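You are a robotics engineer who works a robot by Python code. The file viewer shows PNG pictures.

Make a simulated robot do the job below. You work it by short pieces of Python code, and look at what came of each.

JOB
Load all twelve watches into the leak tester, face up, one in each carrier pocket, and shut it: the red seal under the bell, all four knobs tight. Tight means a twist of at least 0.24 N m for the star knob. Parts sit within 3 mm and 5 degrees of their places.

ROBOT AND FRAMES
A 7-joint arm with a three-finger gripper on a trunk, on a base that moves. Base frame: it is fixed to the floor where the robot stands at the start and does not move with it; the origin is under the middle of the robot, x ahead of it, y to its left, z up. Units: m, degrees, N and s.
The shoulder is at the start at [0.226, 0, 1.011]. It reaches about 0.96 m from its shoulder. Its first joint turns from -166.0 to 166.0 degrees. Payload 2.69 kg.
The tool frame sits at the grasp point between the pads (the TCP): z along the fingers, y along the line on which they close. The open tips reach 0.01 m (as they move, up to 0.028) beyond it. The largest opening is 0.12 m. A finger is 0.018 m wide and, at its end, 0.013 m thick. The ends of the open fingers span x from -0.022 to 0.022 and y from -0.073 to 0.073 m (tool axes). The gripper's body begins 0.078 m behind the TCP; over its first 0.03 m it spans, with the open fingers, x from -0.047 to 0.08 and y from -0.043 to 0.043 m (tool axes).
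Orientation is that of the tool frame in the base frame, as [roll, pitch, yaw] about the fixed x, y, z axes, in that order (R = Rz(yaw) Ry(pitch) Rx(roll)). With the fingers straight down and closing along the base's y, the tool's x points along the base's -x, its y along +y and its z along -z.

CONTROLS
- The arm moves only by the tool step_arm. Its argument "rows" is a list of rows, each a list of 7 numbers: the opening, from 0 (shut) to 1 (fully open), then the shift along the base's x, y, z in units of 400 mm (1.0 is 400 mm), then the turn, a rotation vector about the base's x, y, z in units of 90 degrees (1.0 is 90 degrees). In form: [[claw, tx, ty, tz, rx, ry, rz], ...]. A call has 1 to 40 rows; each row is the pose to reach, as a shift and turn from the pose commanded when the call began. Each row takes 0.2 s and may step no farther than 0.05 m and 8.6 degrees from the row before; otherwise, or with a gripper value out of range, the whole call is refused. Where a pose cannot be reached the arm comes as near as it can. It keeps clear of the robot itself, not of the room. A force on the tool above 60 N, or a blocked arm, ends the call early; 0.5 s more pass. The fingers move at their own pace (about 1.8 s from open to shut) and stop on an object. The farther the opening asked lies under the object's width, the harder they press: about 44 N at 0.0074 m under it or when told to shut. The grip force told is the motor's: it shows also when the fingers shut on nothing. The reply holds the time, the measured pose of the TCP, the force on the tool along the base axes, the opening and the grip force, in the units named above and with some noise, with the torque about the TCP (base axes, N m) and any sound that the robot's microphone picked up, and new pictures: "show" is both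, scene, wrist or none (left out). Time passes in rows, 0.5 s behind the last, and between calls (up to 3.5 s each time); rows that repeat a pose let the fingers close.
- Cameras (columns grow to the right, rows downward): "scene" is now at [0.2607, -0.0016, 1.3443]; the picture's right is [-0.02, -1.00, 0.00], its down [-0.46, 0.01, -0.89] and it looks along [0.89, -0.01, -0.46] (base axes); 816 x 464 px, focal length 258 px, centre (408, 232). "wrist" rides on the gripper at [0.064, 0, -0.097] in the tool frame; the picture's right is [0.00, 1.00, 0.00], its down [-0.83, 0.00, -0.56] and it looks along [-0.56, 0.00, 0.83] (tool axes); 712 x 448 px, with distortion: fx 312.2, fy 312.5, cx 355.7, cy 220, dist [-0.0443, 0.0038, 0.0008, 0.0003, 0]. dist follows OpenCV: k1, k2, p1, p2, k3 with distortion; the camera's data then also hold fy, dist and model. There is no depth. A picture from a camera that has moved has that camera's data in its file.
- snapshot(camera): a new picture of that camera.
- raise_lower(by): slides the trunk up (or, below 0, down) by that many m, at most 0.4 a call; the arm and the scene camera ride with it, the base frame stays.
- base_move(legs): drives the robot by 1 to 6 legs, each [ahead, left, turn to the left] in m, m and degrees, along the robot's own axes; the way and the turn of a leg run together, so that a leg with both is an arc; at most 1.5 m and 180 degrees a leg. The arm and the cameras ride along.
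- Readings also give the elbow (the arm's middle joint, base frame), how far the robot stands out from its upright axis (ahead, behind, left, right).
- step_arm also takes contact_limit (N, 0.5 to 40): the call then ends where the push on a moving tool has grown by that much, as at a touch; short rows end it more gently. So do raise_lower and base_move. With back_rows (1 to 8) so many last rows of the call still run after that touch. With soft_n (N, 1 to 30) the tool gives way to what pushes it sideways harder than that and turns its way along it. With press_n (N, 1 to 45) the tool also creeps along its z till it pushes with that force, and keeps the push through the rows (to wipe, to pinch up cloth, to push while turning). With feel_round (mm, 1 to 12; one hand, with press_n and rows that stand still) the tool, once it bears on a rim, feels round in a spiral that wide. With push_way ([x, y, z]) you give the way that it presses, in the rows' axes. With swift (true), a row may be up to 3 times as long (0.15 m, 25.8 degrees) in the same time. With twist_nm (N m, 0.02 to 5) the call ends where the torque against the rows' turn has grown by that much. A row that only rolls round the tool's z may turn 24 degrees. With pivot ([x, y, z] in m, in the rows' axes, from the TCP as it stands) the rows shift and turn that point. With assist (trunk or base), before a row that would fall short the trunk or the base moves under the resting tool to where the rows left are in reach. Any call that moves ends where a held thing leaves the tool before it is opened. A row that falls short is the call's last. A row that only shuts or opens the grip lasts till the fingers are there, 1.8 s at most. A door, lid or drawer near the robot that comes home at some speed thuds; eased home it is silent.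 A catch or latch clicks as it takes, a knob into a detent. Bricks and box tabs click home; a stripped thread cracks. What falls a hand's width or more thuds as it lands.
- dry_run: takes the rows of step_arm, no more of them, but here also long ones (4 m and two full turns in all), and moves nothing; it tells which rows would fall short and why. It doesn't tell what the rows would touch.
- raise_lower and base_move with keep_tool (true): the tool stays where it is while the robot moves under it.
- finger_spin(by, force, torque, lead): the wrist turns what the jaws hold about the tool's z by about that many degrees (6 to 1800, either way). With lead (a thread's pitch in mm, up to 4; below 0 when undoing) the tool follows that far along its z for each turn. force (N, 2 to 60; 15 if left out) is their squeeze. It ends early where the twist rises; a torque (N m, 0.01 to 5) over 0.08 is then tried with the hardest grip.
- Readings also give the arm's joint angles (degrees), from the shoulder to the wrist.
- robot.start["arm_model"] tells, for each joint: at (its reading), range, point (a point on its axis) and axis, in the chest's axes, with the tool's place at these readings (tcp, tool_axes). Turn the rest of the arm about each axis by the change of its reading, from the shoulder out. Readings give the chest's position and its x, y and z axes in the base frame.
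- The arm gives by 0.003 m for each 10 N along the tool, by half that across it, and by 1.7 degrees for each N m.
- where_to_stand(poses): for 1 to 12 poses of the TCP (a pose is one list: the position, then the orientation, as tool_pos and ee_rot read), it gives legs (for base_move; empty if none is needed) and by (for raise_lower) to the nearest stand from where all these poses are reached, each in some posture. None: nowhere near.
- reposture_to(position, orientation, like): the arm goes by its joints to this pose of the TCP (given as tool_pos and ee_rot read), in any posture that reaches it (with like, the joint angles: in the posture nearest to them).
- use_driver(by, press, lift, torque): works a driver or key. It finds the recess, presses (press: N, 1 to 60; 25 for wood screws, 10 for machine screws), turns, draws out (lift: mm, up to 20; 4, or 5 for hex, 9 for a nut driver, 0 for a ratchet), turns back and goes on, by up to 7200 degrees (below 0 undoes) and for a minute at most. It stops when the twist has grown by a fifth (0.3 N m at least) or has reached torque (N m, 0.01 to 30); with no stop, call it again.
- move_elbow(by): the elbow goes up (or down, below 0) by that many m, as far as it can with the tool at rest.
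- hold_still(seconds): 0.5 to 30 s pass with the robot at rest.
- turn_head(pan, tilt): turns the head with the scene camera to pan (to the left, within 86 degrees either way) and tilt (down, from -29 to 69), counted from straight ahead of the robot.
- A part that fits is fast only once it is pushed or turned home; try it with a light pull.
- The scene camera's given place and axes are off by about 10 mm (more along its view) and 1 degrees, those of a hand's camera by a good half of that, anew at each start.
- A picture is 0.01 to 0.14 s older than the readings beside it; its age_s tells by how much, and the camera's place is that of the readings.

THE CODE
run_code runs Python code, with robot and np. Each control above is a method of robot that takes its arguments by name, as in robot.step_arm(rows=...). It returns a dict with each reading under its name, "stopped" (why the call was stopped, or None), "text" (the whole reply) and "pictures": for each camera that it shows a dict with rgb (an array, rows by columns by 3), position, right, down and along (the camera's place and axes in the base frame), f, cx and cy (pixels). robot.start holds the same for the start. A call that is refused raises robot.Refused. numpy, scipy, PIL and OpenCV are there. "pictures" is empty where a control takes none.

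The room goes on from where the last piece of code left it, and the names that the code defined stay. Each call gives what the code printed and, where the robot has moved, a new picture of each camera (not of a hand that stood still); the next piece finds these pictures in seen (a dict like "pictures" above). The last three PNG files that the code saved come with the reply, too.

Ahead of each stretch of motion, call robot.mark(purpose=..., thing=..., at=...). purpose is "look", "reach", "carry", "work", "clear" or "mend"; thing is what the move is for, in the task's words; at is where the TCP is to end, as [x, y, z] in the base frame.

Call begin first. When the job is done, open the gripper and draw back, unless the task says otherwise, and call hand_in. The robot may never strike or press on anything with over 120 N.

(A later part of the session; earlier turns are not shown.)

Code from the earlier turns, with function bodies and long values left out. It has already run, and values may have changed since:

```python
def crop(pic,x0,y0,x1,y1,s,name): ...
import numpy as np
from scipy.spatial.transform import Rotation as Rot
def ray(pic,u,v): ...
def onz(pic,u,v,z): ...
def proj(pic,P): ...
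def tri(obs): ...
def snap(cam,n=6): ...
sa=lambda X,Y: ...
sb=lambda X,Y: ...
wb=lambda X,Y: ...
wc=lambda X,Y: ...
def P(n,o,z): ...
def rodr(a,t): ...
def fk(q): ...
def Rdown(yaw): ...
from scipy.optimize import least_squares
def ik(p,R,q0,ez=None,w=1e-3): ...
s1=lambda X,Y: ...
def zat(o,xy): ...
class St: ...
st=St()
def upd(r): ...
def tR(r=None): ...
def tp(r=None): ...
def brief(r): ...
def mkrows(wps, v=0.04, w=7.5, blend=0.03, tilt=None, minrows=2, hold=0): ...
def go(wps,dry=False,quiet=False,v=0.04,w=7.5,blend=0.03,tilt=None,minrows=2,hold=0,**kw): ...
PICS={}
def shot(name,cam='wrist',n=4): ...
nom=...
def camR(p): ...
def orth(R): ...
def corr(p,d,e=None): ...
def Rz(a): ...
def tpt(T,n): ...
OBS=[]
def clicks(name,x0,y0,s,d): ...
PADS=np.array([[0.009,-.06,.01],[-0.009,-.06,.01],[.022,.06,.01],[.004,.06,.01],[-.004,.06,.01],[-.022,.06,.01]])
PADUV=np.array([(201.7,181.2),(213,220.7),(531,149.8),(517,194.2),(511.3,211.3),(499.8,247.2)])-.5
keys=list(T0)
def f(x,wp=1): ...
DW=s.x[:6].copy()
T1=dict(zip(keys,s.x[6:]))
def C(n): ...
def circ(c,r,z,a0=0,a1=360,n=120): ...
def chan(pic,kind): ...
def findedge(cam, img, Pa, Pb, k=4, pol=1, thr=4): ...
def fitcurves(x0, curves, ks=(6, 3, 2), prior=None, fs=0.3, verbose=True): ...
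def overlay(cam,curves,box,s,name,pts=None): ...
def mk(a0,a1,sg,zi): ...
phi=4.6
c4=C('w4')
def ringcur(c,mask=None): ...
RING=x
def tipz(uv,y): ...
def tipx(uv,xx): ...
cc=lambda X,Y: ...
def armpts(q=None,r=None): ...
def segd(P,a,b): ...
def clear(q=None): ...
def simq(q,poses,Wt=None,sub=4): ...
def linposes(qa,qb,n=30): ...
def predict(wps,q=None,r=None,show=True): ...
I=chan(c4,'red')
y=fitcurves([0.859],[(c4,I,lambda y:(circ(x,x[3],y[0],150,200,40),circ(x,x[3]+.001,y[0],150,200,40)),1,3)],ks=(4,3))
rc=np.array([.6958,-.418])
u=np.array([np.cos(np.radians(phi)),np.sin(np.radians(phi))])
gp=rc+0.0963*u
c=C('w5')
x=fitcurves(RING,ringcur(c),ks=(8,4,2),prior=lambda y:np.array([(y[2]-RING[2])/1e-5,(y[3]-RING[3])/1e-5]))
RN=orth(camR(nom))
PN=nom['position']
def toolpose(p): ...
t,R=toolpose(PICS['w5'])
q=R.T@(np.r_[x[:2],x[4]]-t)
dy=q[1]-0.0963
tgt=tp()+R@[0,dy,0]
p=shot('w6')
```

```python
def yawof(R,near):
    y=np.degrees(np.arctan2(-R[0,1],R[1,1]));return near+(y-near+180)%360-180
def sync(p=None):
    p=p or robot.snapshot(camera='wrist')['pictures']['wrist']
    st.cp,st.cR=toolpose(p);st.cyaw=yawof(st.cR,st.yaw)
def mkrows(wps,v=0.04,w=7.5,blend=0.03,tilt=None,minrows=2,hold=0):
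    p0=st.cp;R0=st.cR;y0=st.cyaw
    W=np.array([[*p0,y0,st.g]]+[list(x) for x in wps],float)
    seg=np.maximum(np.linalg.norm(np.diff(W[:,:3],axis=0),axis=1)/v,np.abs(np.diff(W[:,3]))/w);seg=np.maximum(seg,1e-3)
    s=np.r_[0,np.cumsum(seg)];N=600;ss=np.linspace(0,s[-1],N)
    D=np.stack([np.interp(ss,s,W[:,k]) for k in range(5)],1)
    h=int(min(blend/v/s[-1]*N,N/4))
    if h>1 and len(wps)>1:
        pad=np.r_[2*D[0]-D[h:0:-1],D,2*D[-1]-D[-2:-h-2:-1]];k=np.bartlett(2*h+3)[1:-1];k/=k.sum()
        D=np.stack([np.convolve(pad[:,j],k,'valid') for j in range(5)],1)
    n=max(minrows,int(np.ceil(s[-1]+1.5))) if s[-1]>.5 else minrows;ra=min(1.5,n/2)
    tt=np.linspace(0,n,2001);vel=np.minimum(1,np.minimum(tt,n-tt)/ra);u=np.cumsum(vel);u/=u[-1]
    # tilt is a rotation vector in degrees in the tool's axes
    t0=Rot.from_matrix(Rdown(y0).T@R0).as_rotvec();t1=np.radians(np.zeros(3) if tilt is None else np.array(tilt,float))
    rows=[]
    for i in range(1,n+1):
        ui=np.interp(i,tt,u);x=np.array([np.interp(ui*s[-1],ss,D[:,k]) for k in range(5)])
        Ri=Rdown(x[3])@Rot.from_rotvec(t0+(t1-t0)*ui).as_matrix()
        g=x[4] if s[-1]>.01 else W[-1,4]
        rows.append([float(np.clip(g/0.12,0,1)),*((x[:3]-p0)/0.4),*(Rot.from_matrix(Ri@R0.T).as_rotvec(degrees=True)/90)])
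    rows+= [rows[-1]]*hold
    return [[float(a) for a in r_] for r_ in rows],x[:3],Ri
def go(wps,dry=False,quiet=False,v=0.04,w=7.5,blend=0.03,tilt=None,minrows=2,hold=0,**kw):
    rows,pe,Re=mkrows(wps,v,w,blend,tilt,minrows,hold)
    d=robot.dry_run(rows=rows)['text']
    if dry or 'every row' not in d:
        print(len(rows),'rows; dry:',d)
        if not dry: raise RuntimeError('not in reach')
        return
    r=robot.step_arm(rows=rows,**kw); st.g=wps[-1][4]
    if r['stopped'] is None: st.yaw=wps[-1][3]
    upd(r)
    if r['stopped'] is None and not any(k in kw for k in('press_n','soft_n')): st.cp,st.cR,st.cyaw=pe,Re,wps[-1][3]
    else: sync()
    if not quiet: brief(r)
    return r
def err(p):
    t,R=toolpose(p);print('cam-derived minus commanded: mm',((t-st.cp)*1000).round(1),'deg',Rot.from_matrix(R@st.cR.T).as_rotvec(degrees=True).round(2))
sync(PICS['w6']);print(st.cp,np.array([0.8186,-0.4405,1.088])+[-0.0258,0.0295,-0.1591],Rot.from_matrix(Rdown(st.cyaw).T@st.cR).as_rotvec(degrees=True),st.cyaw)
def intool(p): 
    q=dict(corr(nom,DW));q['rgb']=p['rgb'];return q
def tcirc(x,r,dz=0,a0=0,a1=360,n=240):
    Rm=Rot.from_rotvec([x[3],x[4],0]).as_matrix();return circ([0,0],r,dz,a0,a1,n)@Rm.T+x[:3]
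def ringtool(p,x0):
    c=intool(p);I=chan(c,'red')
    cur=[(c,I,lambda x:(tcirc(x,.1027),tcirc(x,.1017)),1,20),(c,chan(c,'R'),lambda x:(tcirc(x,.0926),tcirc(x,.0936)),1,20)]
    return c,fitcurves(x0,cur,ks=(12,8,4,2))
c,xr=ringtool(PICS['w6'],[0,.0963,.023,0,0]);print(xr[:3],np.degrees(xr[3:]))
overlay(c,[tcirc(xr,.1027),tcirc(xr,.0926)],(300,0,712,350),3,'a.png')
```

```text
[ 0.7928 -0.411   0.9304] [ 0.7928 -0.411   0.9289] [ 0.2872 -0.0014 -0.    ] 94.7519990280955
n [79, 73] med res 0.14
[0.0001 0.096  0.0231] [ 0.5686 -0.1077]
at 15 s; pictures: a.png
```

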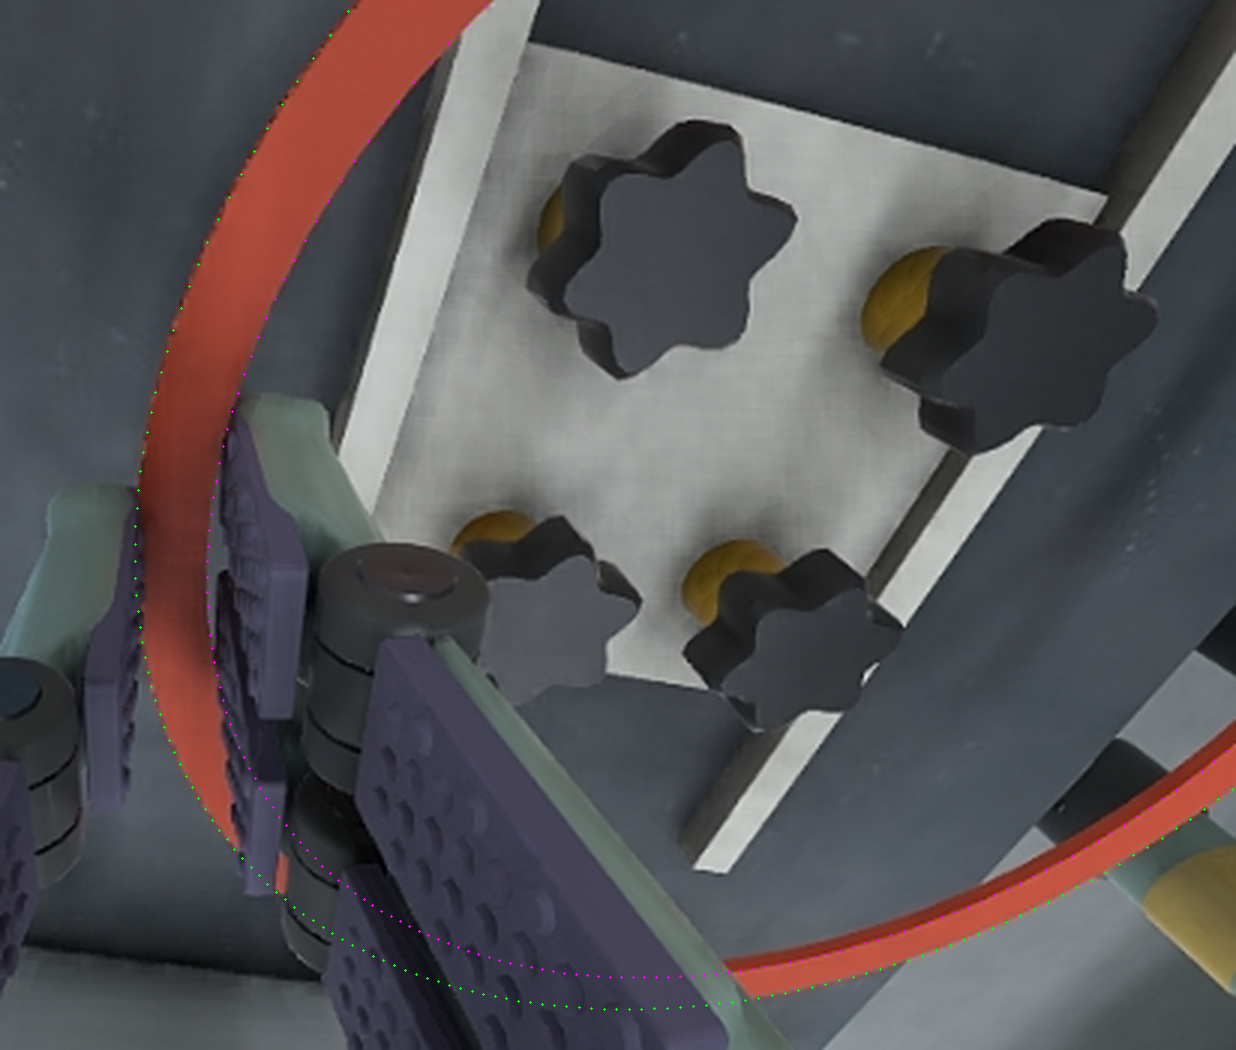

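```python
def heldclear(Q,pts_tool):
    Rc=np.array(st.r['chest axes']).T;pc=np.array(st.r['chest position']);m=[]
    for q in Q:
        p,R,pts,_=fk(q);Pw=pts_tool@R.T+p;u=pts[1]+(pts[2]-pts[1])/0.108*0.36
        m.append([min(segd(a,pts[1],u) for a in Pw),min(segd(a,pts[1]-[0,0,.1],pts[0]) for a in Pw)])
    return np.array(m)
tc=np.array([T1['cx'],T1['cy']]);pl=tc+0.096*u;print(pl)
wps=[[.81,-.405,1.0,94.6],[.835,-.385,1.072,94.6],[.84,-.25,1.075,94.6],[*pl,1.072,94.6],[*pl,.98,94.6]]
res=predict(wps)
print(heldclear([st.r['joint angles']]+[q for q,_ in res],tcirc(xr,.1027,n=36)))
go([w+[0] for w in wps],dry=True)
```

```text
[ 0.8292 -0.123 ]
[ 0.81  -0.405  1.    94.6  ] [-66. 112.  65. 126.  58.  96.  18.] clear [0.116 0.135] elbow [ 0.643 -0.089  1.182]
[ 0.835 -0.385  1.072 94.6  ] [-65. 115.  61. 114.  54. 103.  25.] clear [0.124 0.155] elbow [ 0.64  -0.099  1.204]
[ 0.84  -0.25   1.075 94.6  ] [-78. 108.  58. 110.  61. 112.  43.] clear [0.132 0.159] elbow [ 0.577 -0.051  1.162]
[ 0.829 -0.123  1.072 94.6  ] [-88. 105.  60. 101.  68. 115.  63.] clear [0.149 0.158] elbow [ 0.52  -0.031  1.143]
[ 0.829 -0.123  0.98  94.6  ] [-91.  97.  67. 110.  75. 109.  62.] clear [0.17  0.116] elbow [ 0.506 -0.018  1.091]
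[[0.1786 0.1265]
 [0.1498 0.139 ]
 [0.1463 0.1611]
 [0.1394 0.1894]
 [0.1535 0.2513]
 [0.1892 0.2512]]
15 rows; dry: every row is in reach
at 15 s; pictures: scene, wrist
```

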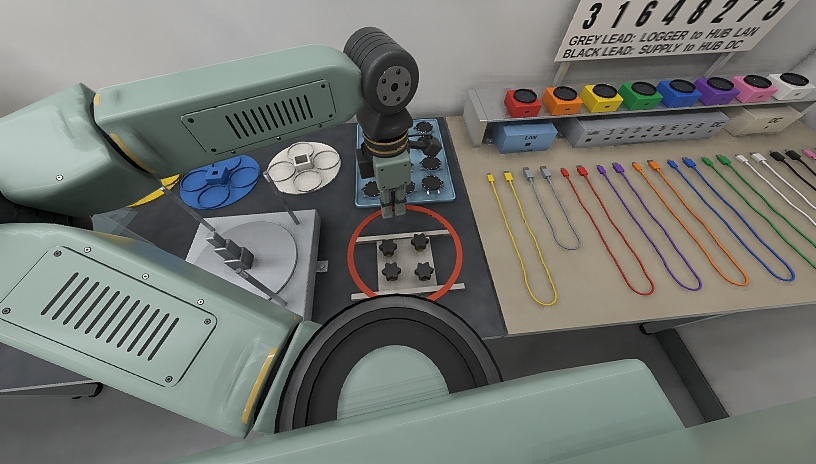

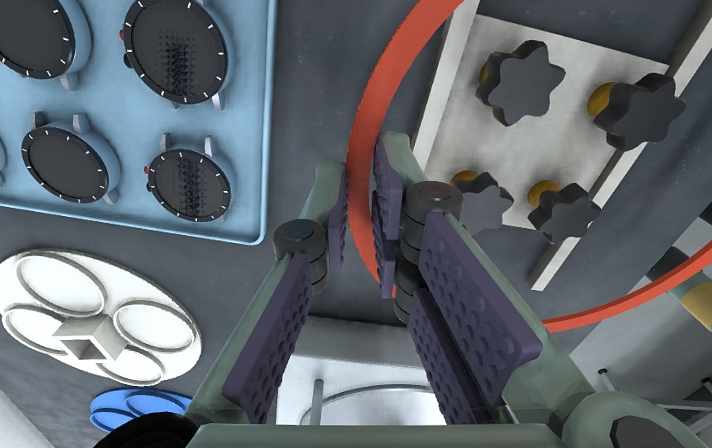

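```python
r=go([w+[0] for w in wps[:4]],v=0.035)
p=shot('w7');shot('s7','scene');err(p)
c=C(p)
overlay(c,[np.array([tpt(T1,k+'_'+s_) for k in['rod','rtop','deck','p3t','p1b'] for s_ in['FR','FL','BR','BL']]),circ(tc,.091,.893)],(200,0,712,420),2.6,'a.png')
```

```text
t 18.5 pos [0.8314, -0.1219, 1.0728] rot [180.0, 0.3, -85.3] yaw 94.7 F [0.6, -0.1, -0.6] T [0.0, -0.02, -0.01] gap 0.0116 gf 43.4 
  q [-91.6, 111.7, 65.7, 101.0, 63.0, 107.8, 66.7] elbow [0.5009, -0.0451, 1.1823] stopped None
  extra {"joints allow a turn about the tool's z of": [100.0, 0.0]}
cam-derived minus commanded: mm [ 1.2  1.5 -0.9] deg [ 0.35 -0.02 -0.03]
at 18 s; pictures: scene, wrist, a.png
```

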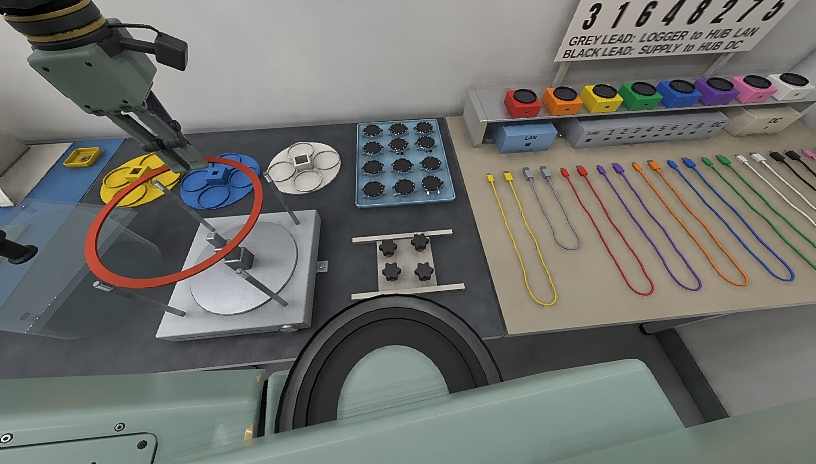

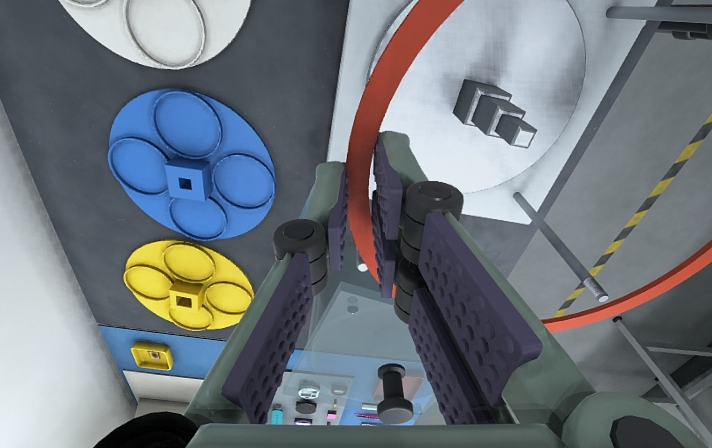

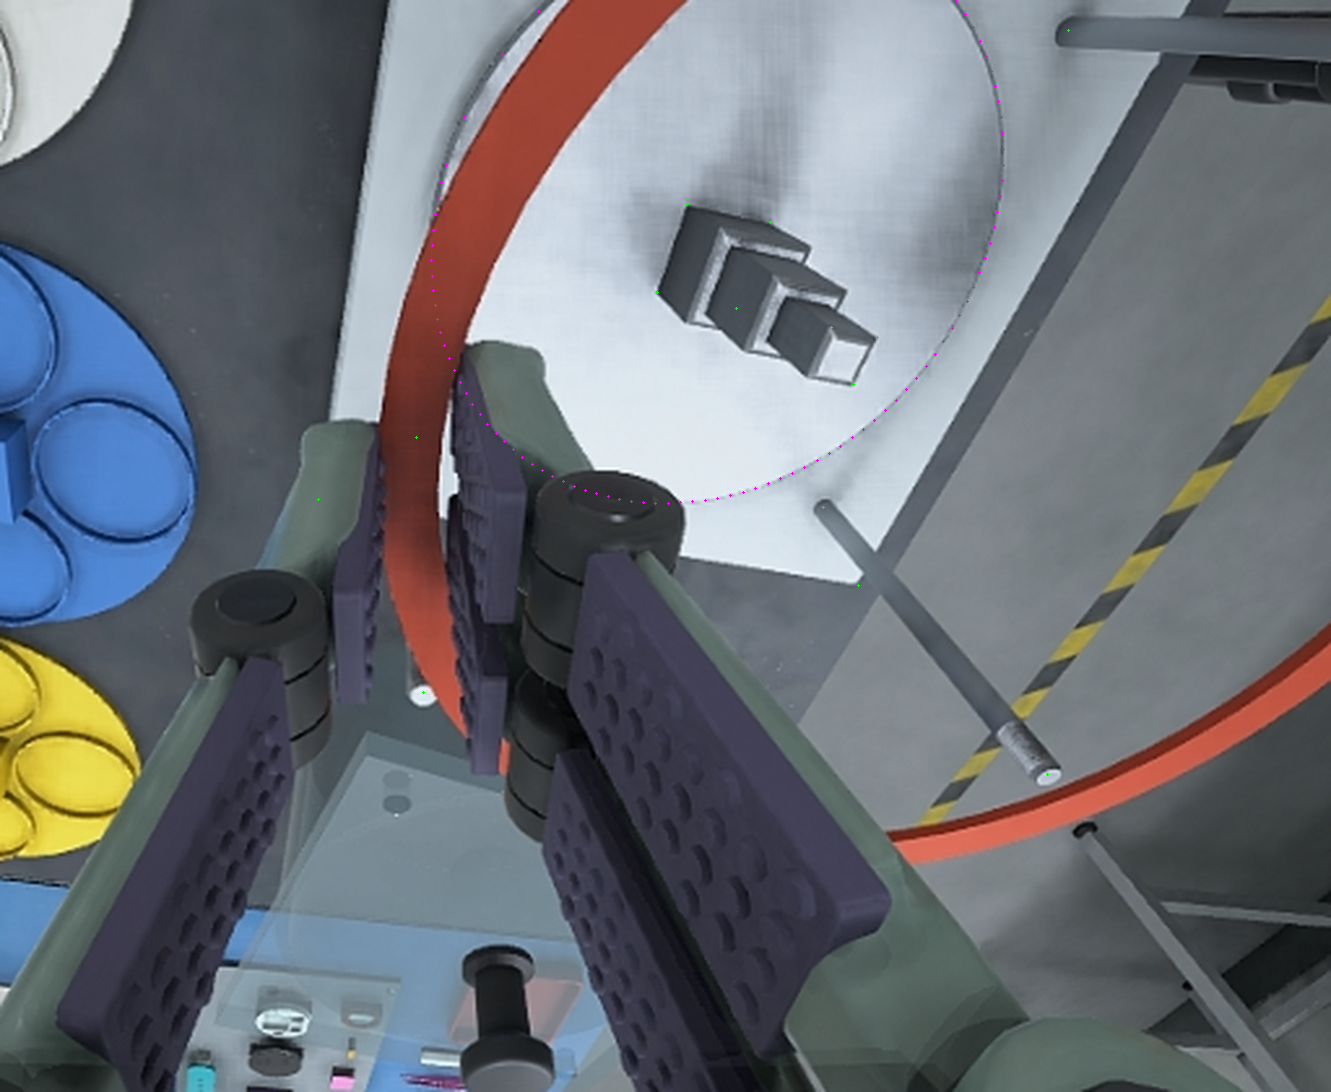

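```python
c,xr=ringtool(PICS['w7'],xr);print(xr[:3],np.degrees(xr[3:]))
tl=[1.3,0,0];Rt=Rdown(94.6)@Rot.from_rotvec(tl,degrees=True).as_matrix()
pl=tc-(Rt@xr[:3])[:2];print(pl)
predict([[*pl,.935,94.6]])
r=go([[*(pl-[.001,.001]),.935,94.6,0]],v=0.03,tilt=tl,hold=1)
p=shot('w8');shot('s8','scene');err(p)
c=C(p)
overlay(c,[np.array([tpt(T1,k+'_'+s_) for k in['rod','rtop','deck','p3t','p1b'] for s_ in['FR','FL','BR','BL']]),circ(tc,.091,.893,n=240)],(200,0,712,420),2.6,'a.png')
```

```text
n [79, 67] med res 0.09
[-0.0001  0.096   0.0238] [ 0.369 -0.319]
[ 0.8286 -0.1232]
[ 0.829 -0.123  0.935 94.6  ] [-94. 102.  77. 114.  74.  97.  63.] clear [0.184 0.119] elbow [ 0.486 -0.021  1.116]
t 20.2 pos [0.8267, -0.1233, 0.9332] rot [-178.5, 0.0, -85.5] yaw 94.5 F [0.5, -0.5, -0.7] T [-0.04, -0.04, 0.02] gap 0.0116 gf 44.3 
  q [-95.5, 101.4, 76.5, 115.2, 74.5, 95.8, 63.1] elbow [0.4805, -0.0216, 1.116] stopped None
  extra {"joints allow a turn about the tool's z of": [110.0, -90.0]}
cam-derived minus commanded: mm [-1.7  0.7 -1.5] deg [ 0.12 -0.13 -0.12]
at 20 s; pictures: scene, wrist, a.png
```

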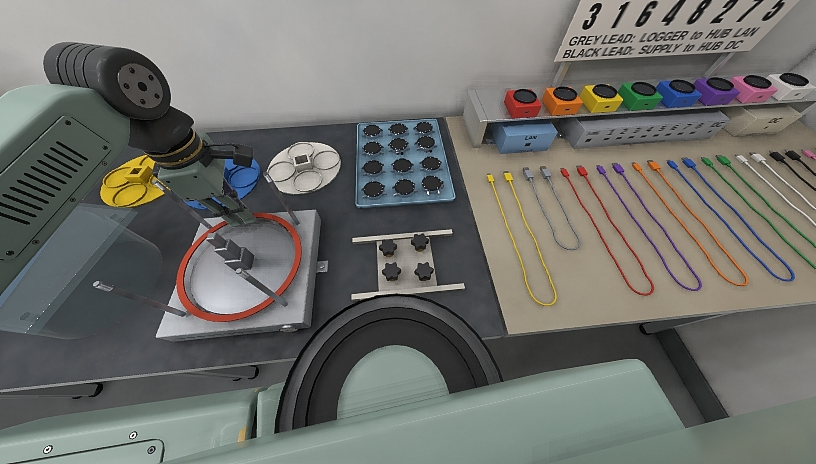

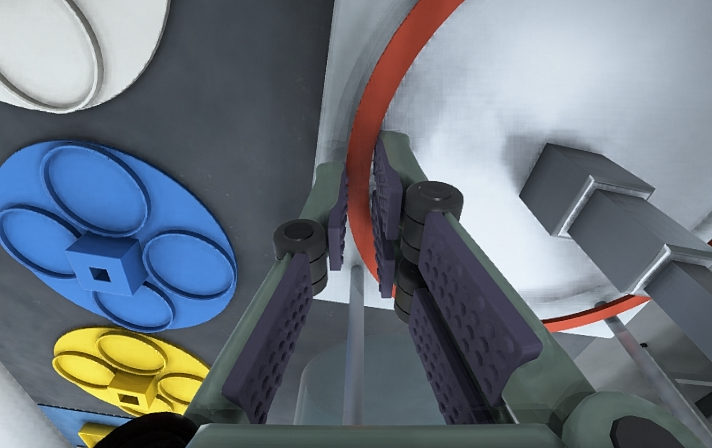

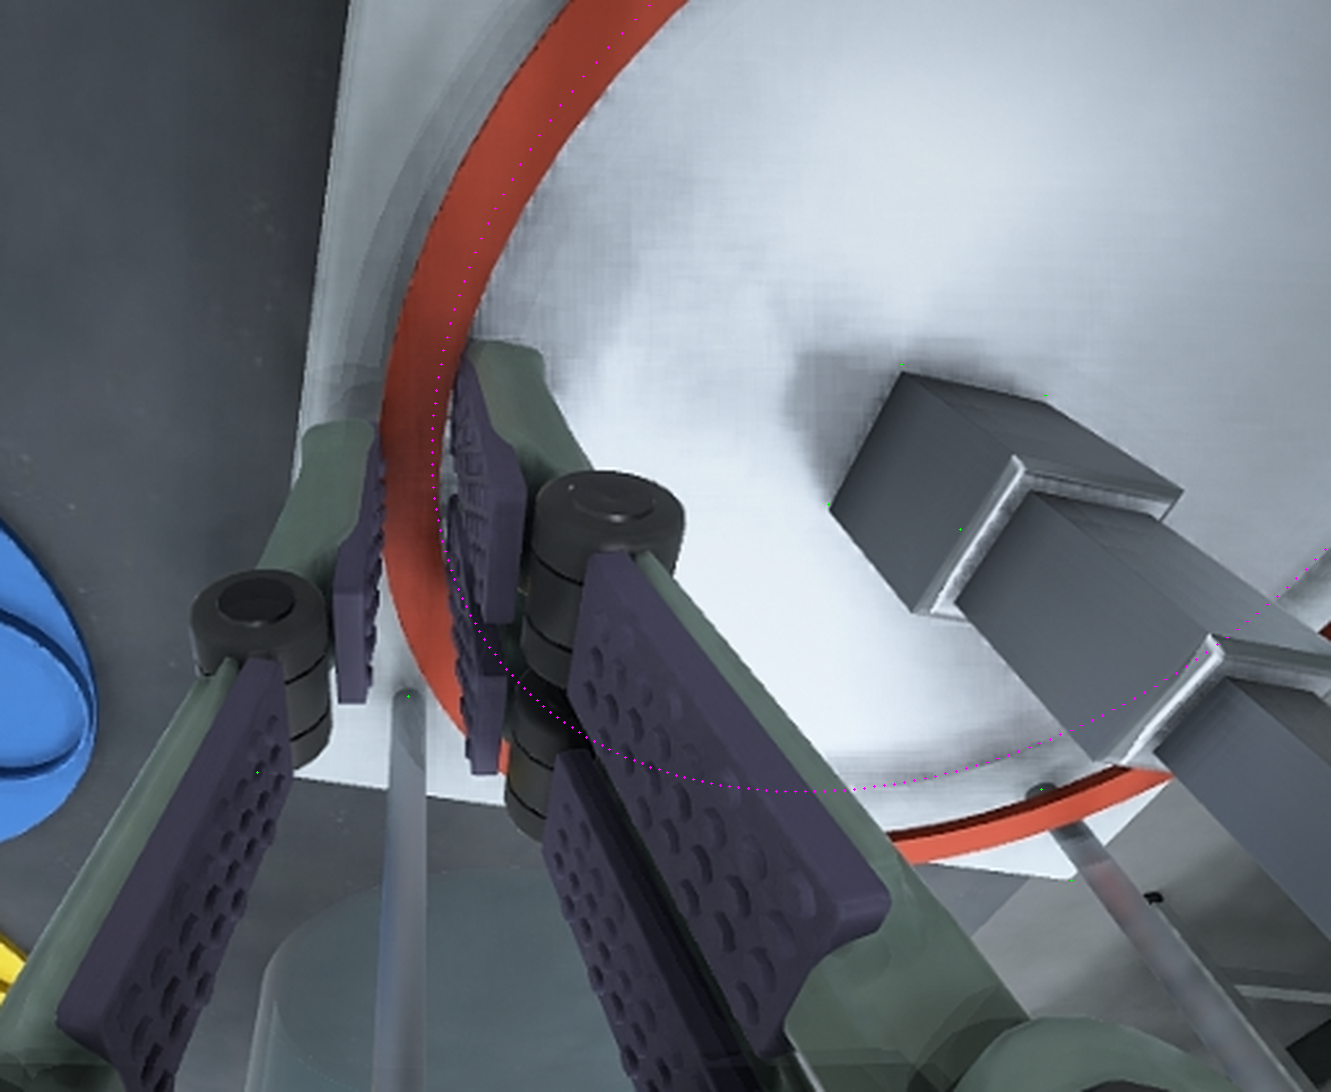

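```python
clicks('w7',200,0,2.6,dict(p1b_BR=(688,207),p1b_FR=(771,224),p1b_BL=(658,292),rod_FR=(1070,32),rod_FL=(822,507),rtop_FL=(1048,775),rtop_BL=(423,694),deck_FL=(858,584),p3t_C=(848,356)))
clicks('w8',200,0,2.6,dict(p1b_BR=(903,372),p1b_FR=(1043,400),p1b_BL=(831,510),p1t_BR=(1017,455),p1t_FR=(1183,491),p1t_BL=(914,612),p2b_BR=(1030,492),p2b_BL=(957,603),p2t_BR=(1213,637),p2t_BL=(1096,762),deck_FL=(1072,880),rod_BL=(408,696),rod_FL=(1042,792)))
def BA(names,sp=.0006,sr=.0015):
    ob=[o for o in OBS if o[0] in names]
    def f(x):
        d=x[:6];T=dict(zip(keys,x[6:6+len(keys)]));E=x[6+len(keys):].reshape(-1,6)
        Cc={n:corr(PICS[n],d,E[i]) for i,n in enumerate(names)}
        e=[(proj(Cc[n],tpt(T,k))[0]-[u_,v_])/0.4 for n,k,u_,v_ in ob]
        e.append((proj(corr(nom,d),PADS)-PADUV).ravel()/1.0)
        w=np.array([2.5 if n in('w0','w1','w2') else 1 for n in names])[:,None]
        e+= [d[:3]/.005,d[3:]/.01,(E[:,:3]/sp/w).ravel(),(E[:,3:]/sr/w).ravel(),[(T['hd']-.005)/.002,(T['rd']-.091)/.001]]
        return np.concatenate(e)
    s=least_squares(f,np.r_[DW,[T1[k] for k in keys],np.zeros(6*len(names))],x_scale='jac',loss='soft_l1')
    print(s.x[:3]*1000,np.degrees(s.x[3:6]),{k:round(float(v),4) for k,v in zip(keys,s.x[6:])});print((s.x[6+len(keys):].reshape(-1,6)*1000).round(1), s.cost)
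    print([(o[0],o[1],(s.fun[2*i:2*i+2]*.4).round(1).tolist()) for i,o in enumerate(ob) if np.abs(s.fun[2*i:2*i+2]).max()>2.2])
    return s.x[:6].copy(),dict(zip(keys,s.x[6:])),dict(zip(names,s.x[6+len(keys):].reshape(-1,6)))
DW2,T2,E2=BA(['w0','w1','w2','w3','w7','w8'])
DW=DW2;T1=T2;tc=np.array([T1['cx'],T1['cy']])
c,xr=ringtool(PICS['w8'],xr);print(xr[:3],np.degrees(xr[3:]))
t,R=toolpose(PICS['w8']);e=E2['w8'];cw=corr(PICS['w8'],DW,e);cn=corr(nom,DW)
Rw=camR(cw)@camR(cn).T;tw=cw['position']-Rw@cn['position'];rcw=Rw@xr[:3]+tw;print('ring centre',rcw,'tester',tc,'tool',tw)
print('ring top z at grip / far side',(tcirc(xr,.0976,n=4)@Rw.T+tw))
```

```text
[-2.6306  1.06    2.7333] [-0.1955  0.2064 -0.1053] {'cx': 0.7334, 'cy': -0.1302, 'yaw': -5.3611, 'zd': 0.8881, 'zt': 0.8493, 'a': 0.1145, 'b': 0.082, 'zr': 1.0267, 'zp': 0.9872, 'hd': 0.0056, 'rd': 0.091, 'h1': 0.0138, 'z1': 0.9266, 'h2': 0.0097, 'z2': 0.9605, 'h3': 0.0056}
[[-1.1 -0.2  0.3  2.1 -0.1  2.2]
 [ 0.6  0.8 -0.2  3.7 -0.1  1. ]
 [ 0.   0.1  0.4 -0.2 -1.7 -1.3]
 [-0.2  0.1 -0.3 -0.8 -0.1  0.3]
 [ 0.2  0.2  0.   0.2  0.5  0.6]
 [ 0.1 -0.5  0.1  0.5 -1.  -0.7]] 85.37678734399324
[('w2', 'p3b_FL', [0.2, -1.0]), ('w1', 'deck_FL', [-0.1, 1.5]), ('w1', 'deck_BL', [-0.1, 0.9]), ('w1', 'rod_FL', [-0.0, -1.5]), ('w0', 'deck_FL', [-0.8, 1.6]), ('w0', 'deck_BL', [-0.4, 1.5]), ('w0', 'rod_FL', [0.2, -1.2]), ('w7', 'p3t_C', [-1.9, 0.6]), ('w8', 'p1t_FR', [1.2, 0.2]), ('w8', 'p2b_BR', [-1.5, -2.0]), ('w8', 'p2b_BL', [-1.8, -2.3]), ('w8', 'p2t_BL', [0.9, -0.0]), ('w8', 'rod_BL', [0.6, 1.2])]
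n [67, 42] med res 0.13
[-0.0002  0.096   0.0239] [ 0.4377 -0.3553]
ring centre [ 0.7311 -0.1311  0.9072] tester [ 0.7334 -0.1302] tool [ 0.8262 -0.124   0.9336]
ring top z at grip / far side [[ 0.7387 -0.2284  0.9063]
 [ 0.6339 -0.1387  0.9039]
 [ 0.7236 -0.0338  0.908 ]
 [ 0.8284 -0.1236  0.9105]]
at 20 s; pictures: none, as the robot has not moved
```

```python
d=np.r_[tc-rcw[:2],0];a=st.cp+d
r=go([[*(a-[0,0,.002]),94.6,0],[*(a-[0,0,.0105]),94.6,0]],v=0.004,blend=0.001,tilt=tl,hold=2)
p=shot('w9');shot('s9','scene');err(p)
c,xr2=ringtool(p,xr);print(xr2[:3],np.degrees(xr2[3:]))
t,R=toolpose(p);print('ring centre',R@xr2[:3]+t)
c=C(p)
overlay(c,[np.array([tpt(T1,k+'_'+s_) for k in['rod','rtop','deck','p3t','p1b'] for s_ in['FR','FL','BR','BL']]),circ(tc,.091,.893,n=120)],(200,0,712,420),2.6,'a.png')
crop(PICS['s9'],160,190,330,340,7,'b.png')
```

```text
t 21.7 pos [0.8295, -0.123, 0.9226] rot [-179.1, -0.1, -85.5] yaw 94.5 F [0.0, -0.7, 1.2] T [-0.09, 0.23, 0.01] gap 0.0116 gf 44.0 
  q [-94.9, 100.8, 77.8, 114.7, 75.3, 95.4, 63.4] elbow [0.4837, -0.0203, 1.1093] stopped None
  extra {'mean force': [0.04, 0.27, 1.36], "joints allow a turn about the tool's z of": [110.0, -110.0]}
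cam-derived minus commanded: mm [ 0.   1.1 -0.7] deg [-0.04  0.4  -0.  ]
n [66, 57] med res 0.16
[0.     0.096  0.0227] [0.1875 0.1886]
ring centre [ 0.7346 -0.1299  0.8996]
at 22 s; pictures: scene, wrist, a.png, b.png
```

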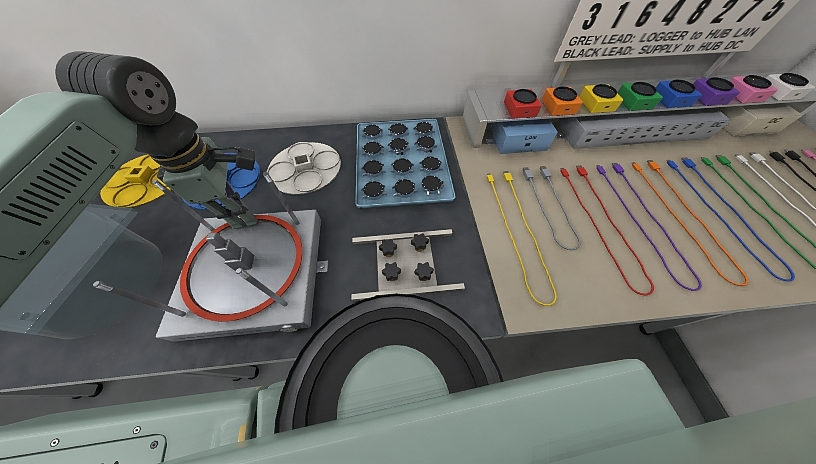

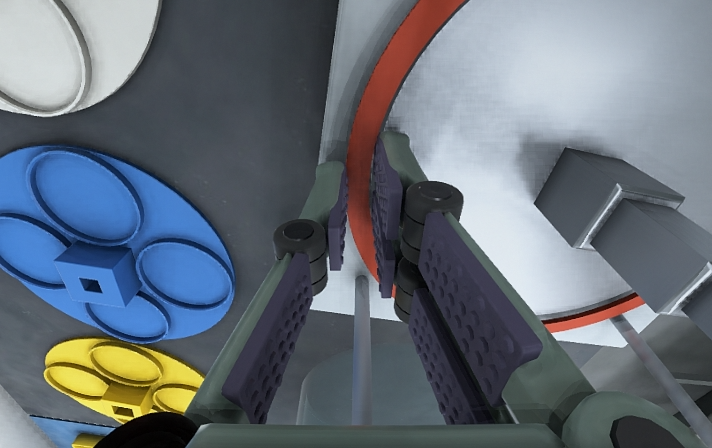

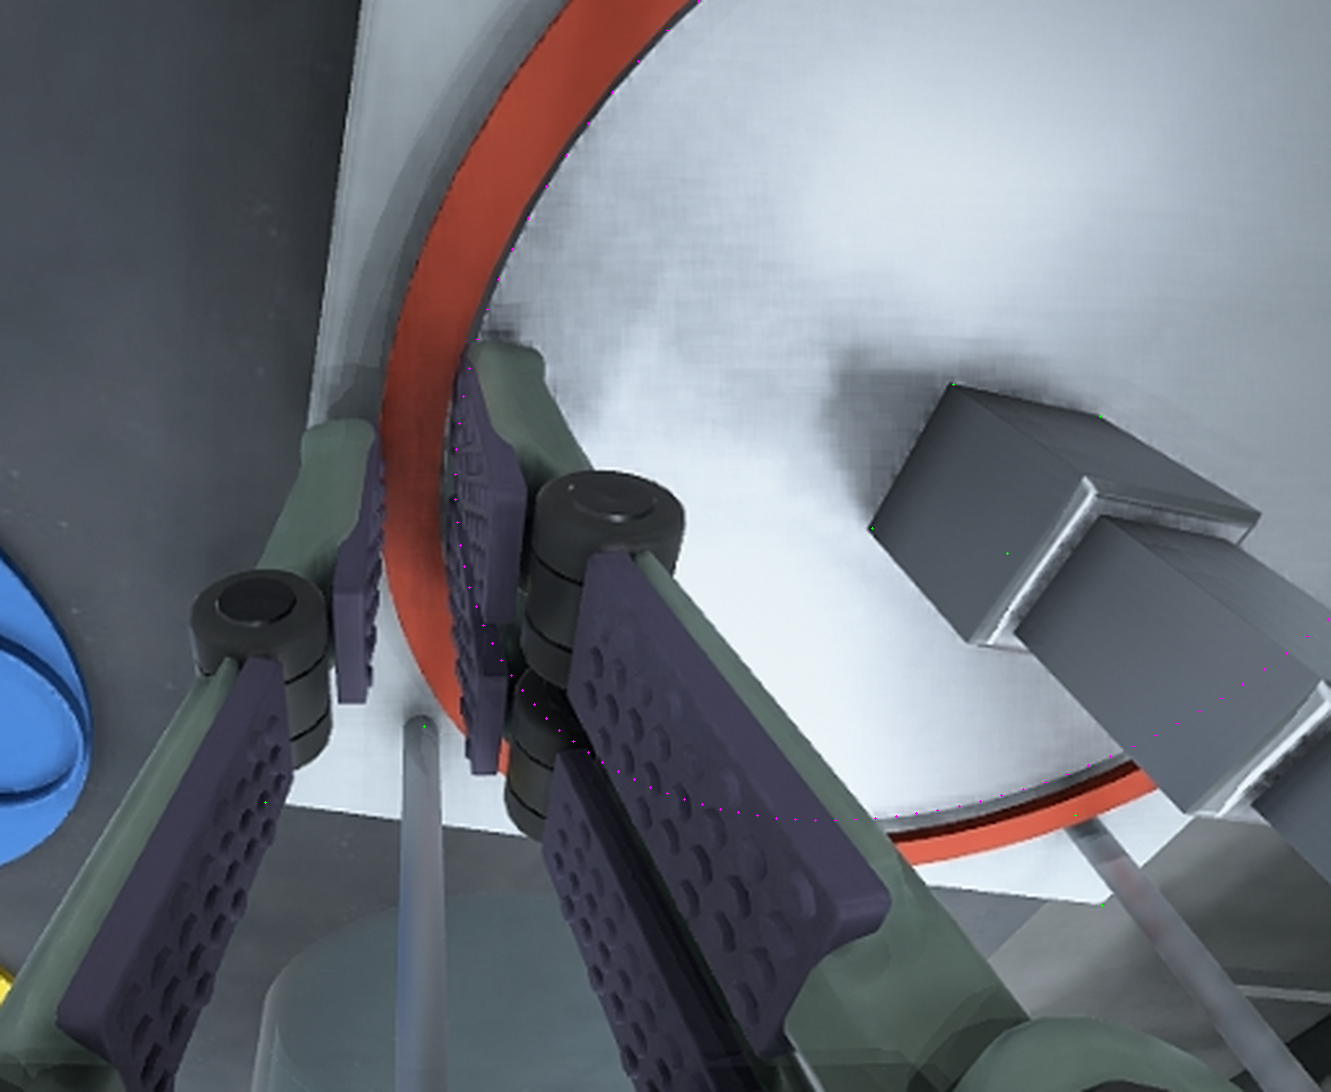

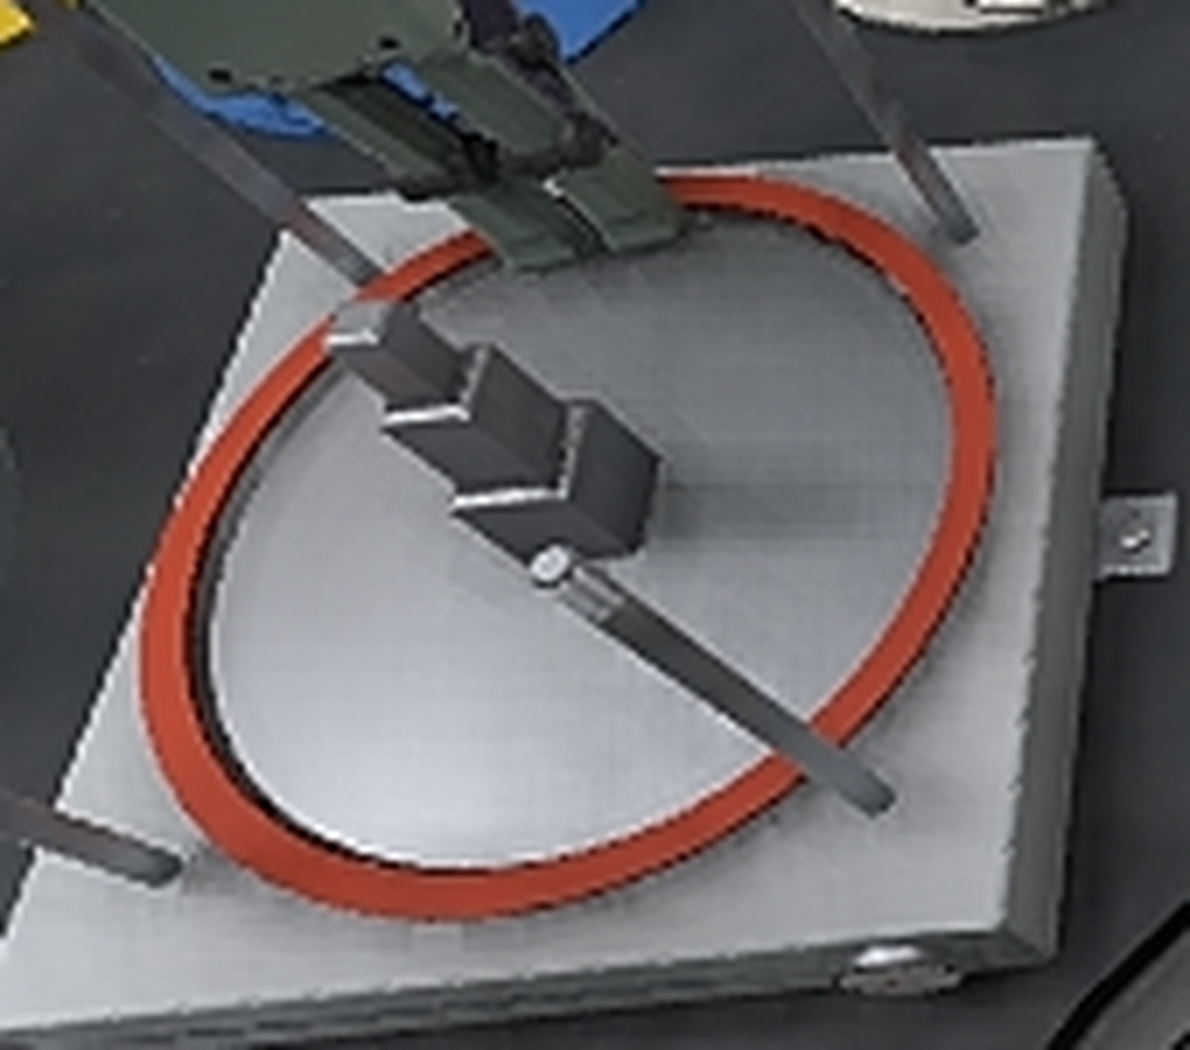

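```python
p=PICS['w9'];c=C(p)
t,R=toolpose(p)
rin=lambda dz,r_=.0926:tcirc(xr2,r_,dz)@R.T+t
overlay(c,[circ(tc,.091,.8937,n=180),rin(0),rin(.003)],(370,0,490,140),9,'a.png')
overlay(c,[circ(tc,.091,.8937,n=180),rin(0),rin(.003)],(530,270,660,345),10,'b.png')
c7=corr(PICS['w7'],DW,E2['w7']);overlay(c7,[circ(tc,.091,.8937,n=90),circ(tc,.091,.8881,n=90)],(355,0,600,200),6,'c.png')
```

```text
at 22 s; pictures: a.png, b.png, c.png
```

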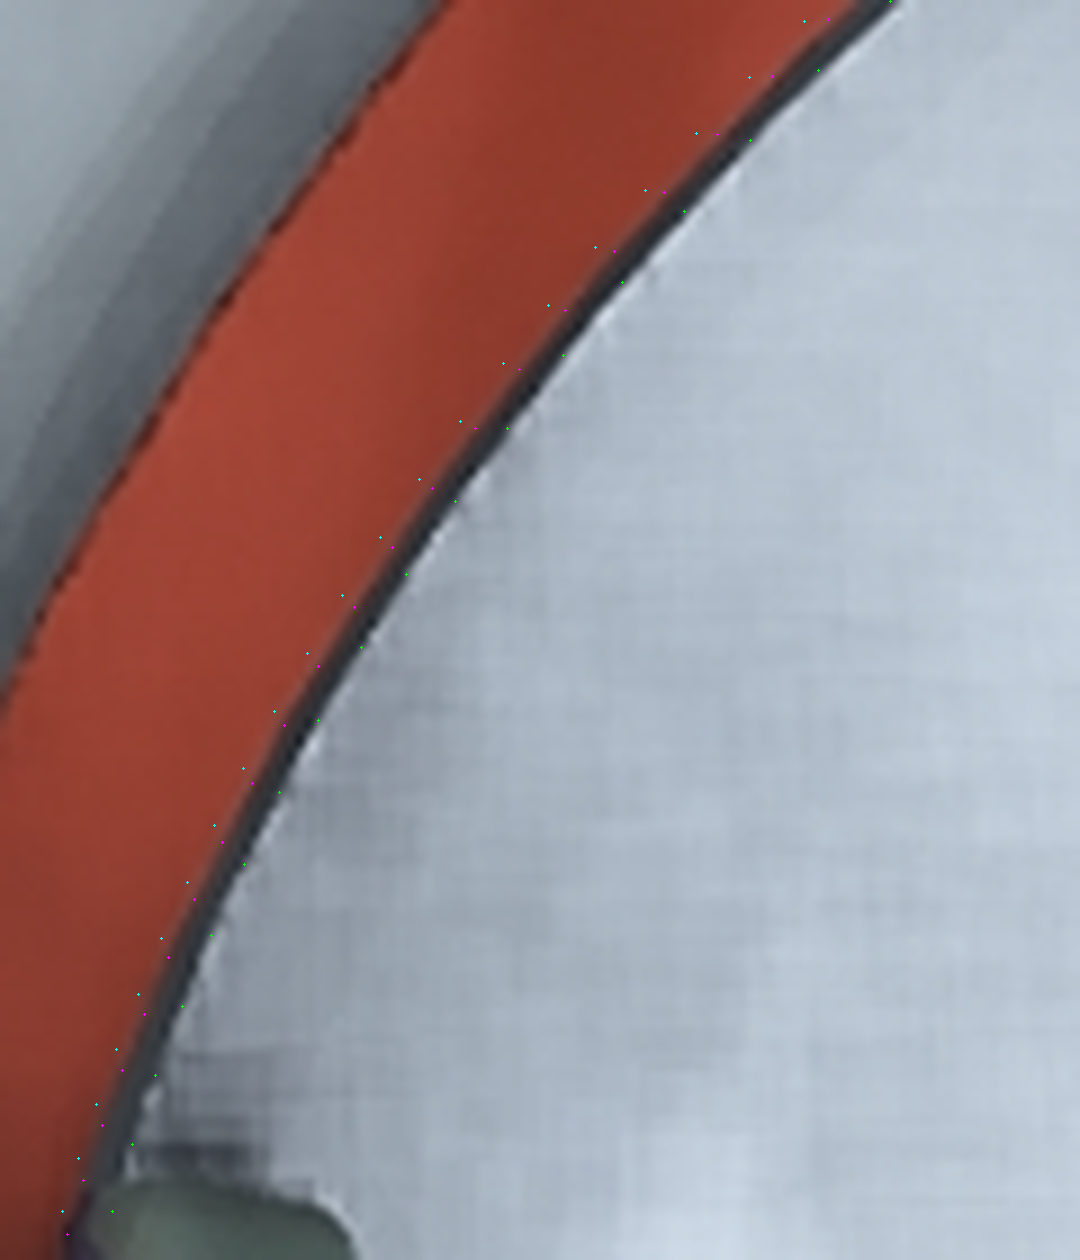

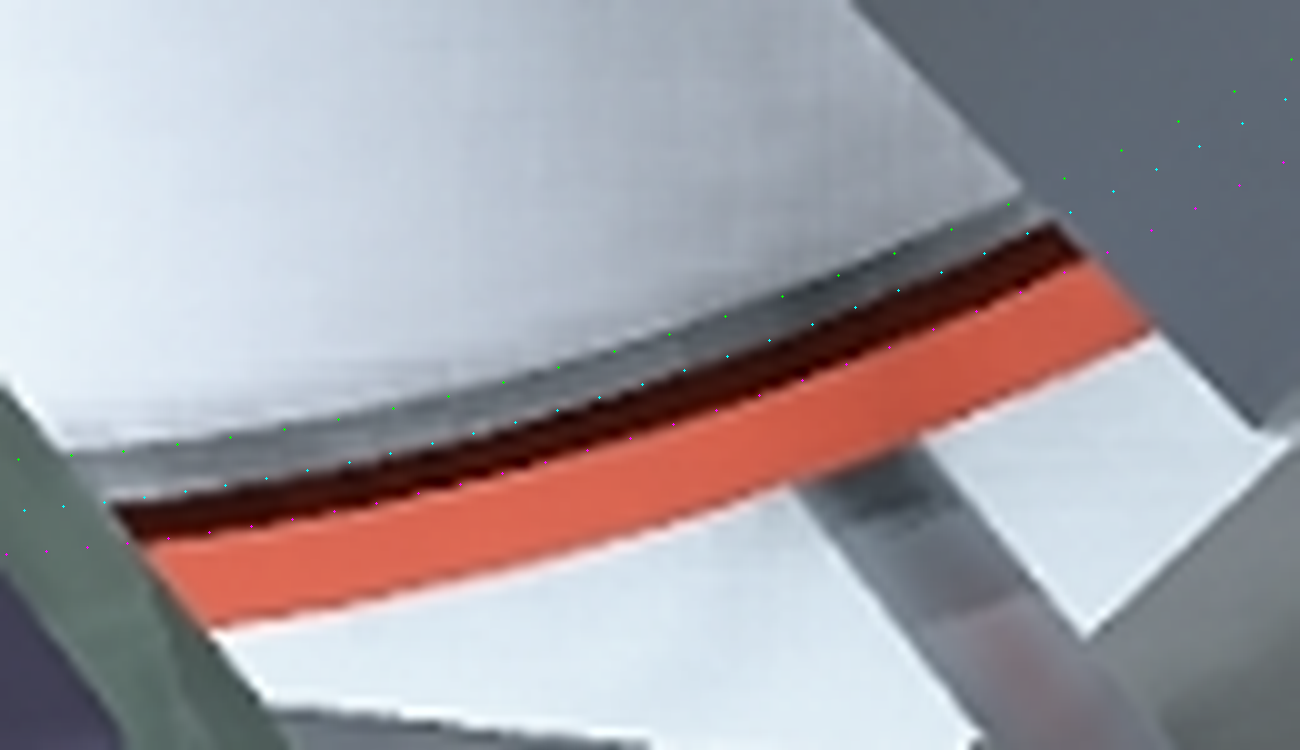

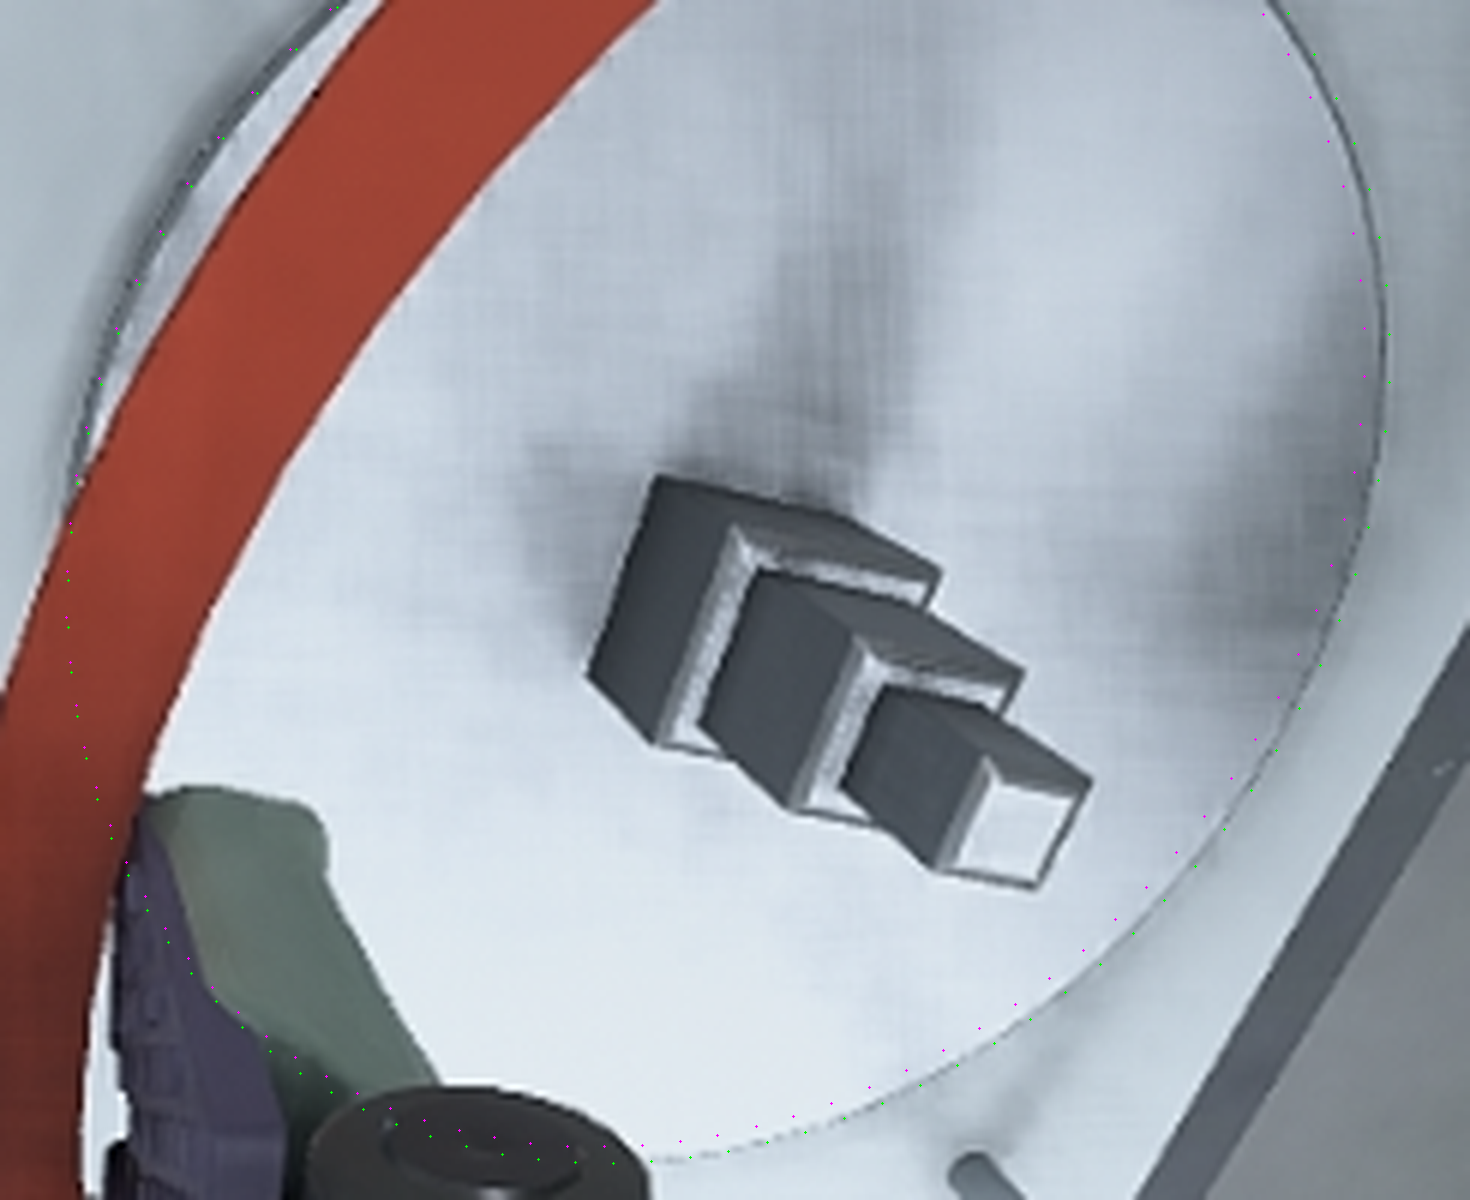

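```python
a=st.cp+[-.0013,-.0006,0]
r=go([[*a,94.6,0]],v=0.004,tilt=tl,hold=3)
p=shot('w10');shot('s10','scene');err(p)
c,xr2=ringtool(p,xr);print(xr2[:3],np.degrees(xr2[3:]))
t,R=toolpose(p);print('ring centre',R@xr2[:3]+t);print((tcirc(xr2,.0976,n=4)@R.T+t))
crop(PICS['s10'],160,190,330,340,7,'b.png')
```

```text
t 22.8 pos [0.8284, -0.1235, 0.9236] rot [-178.6, 0.2, -85.5] yaw 94.5 F [-0.1, -0.2, 0.1] T [0.01, -0.04, -0.02] gap 0.0116 gf 43.7 
  q [-95.3, 100.8, 77.6, 115.4, 75.6, 95.1, 63.1] elbow [0.4818, -0.0196, 1.1075] stopped None
  extra {'mean force': [0.13, 0.09, -0.13], "joints allow a turn about the tool's z of": [110.0, -100.0]}
cam-derived minus commanded: mm [-0.1  0.5 -1. ] deg [ 0.13 -0.13 -0.04]
n [64, 58] med res 0.17
[-0.      0.096   0.0226] [0.1722 0.252 ]
ring centre [ 0.7333 -0.1308  0.8985]
[[ 0.7411 -0.2281  0.8987]
 [ 0.6361 -0.1386  0.8957]
 [ 0.7256 -0.0335  0.8983]
 [ 0.8306 -0.1231  0.9012]]
at 23 s; pictures: scene, wrist, b.png
```

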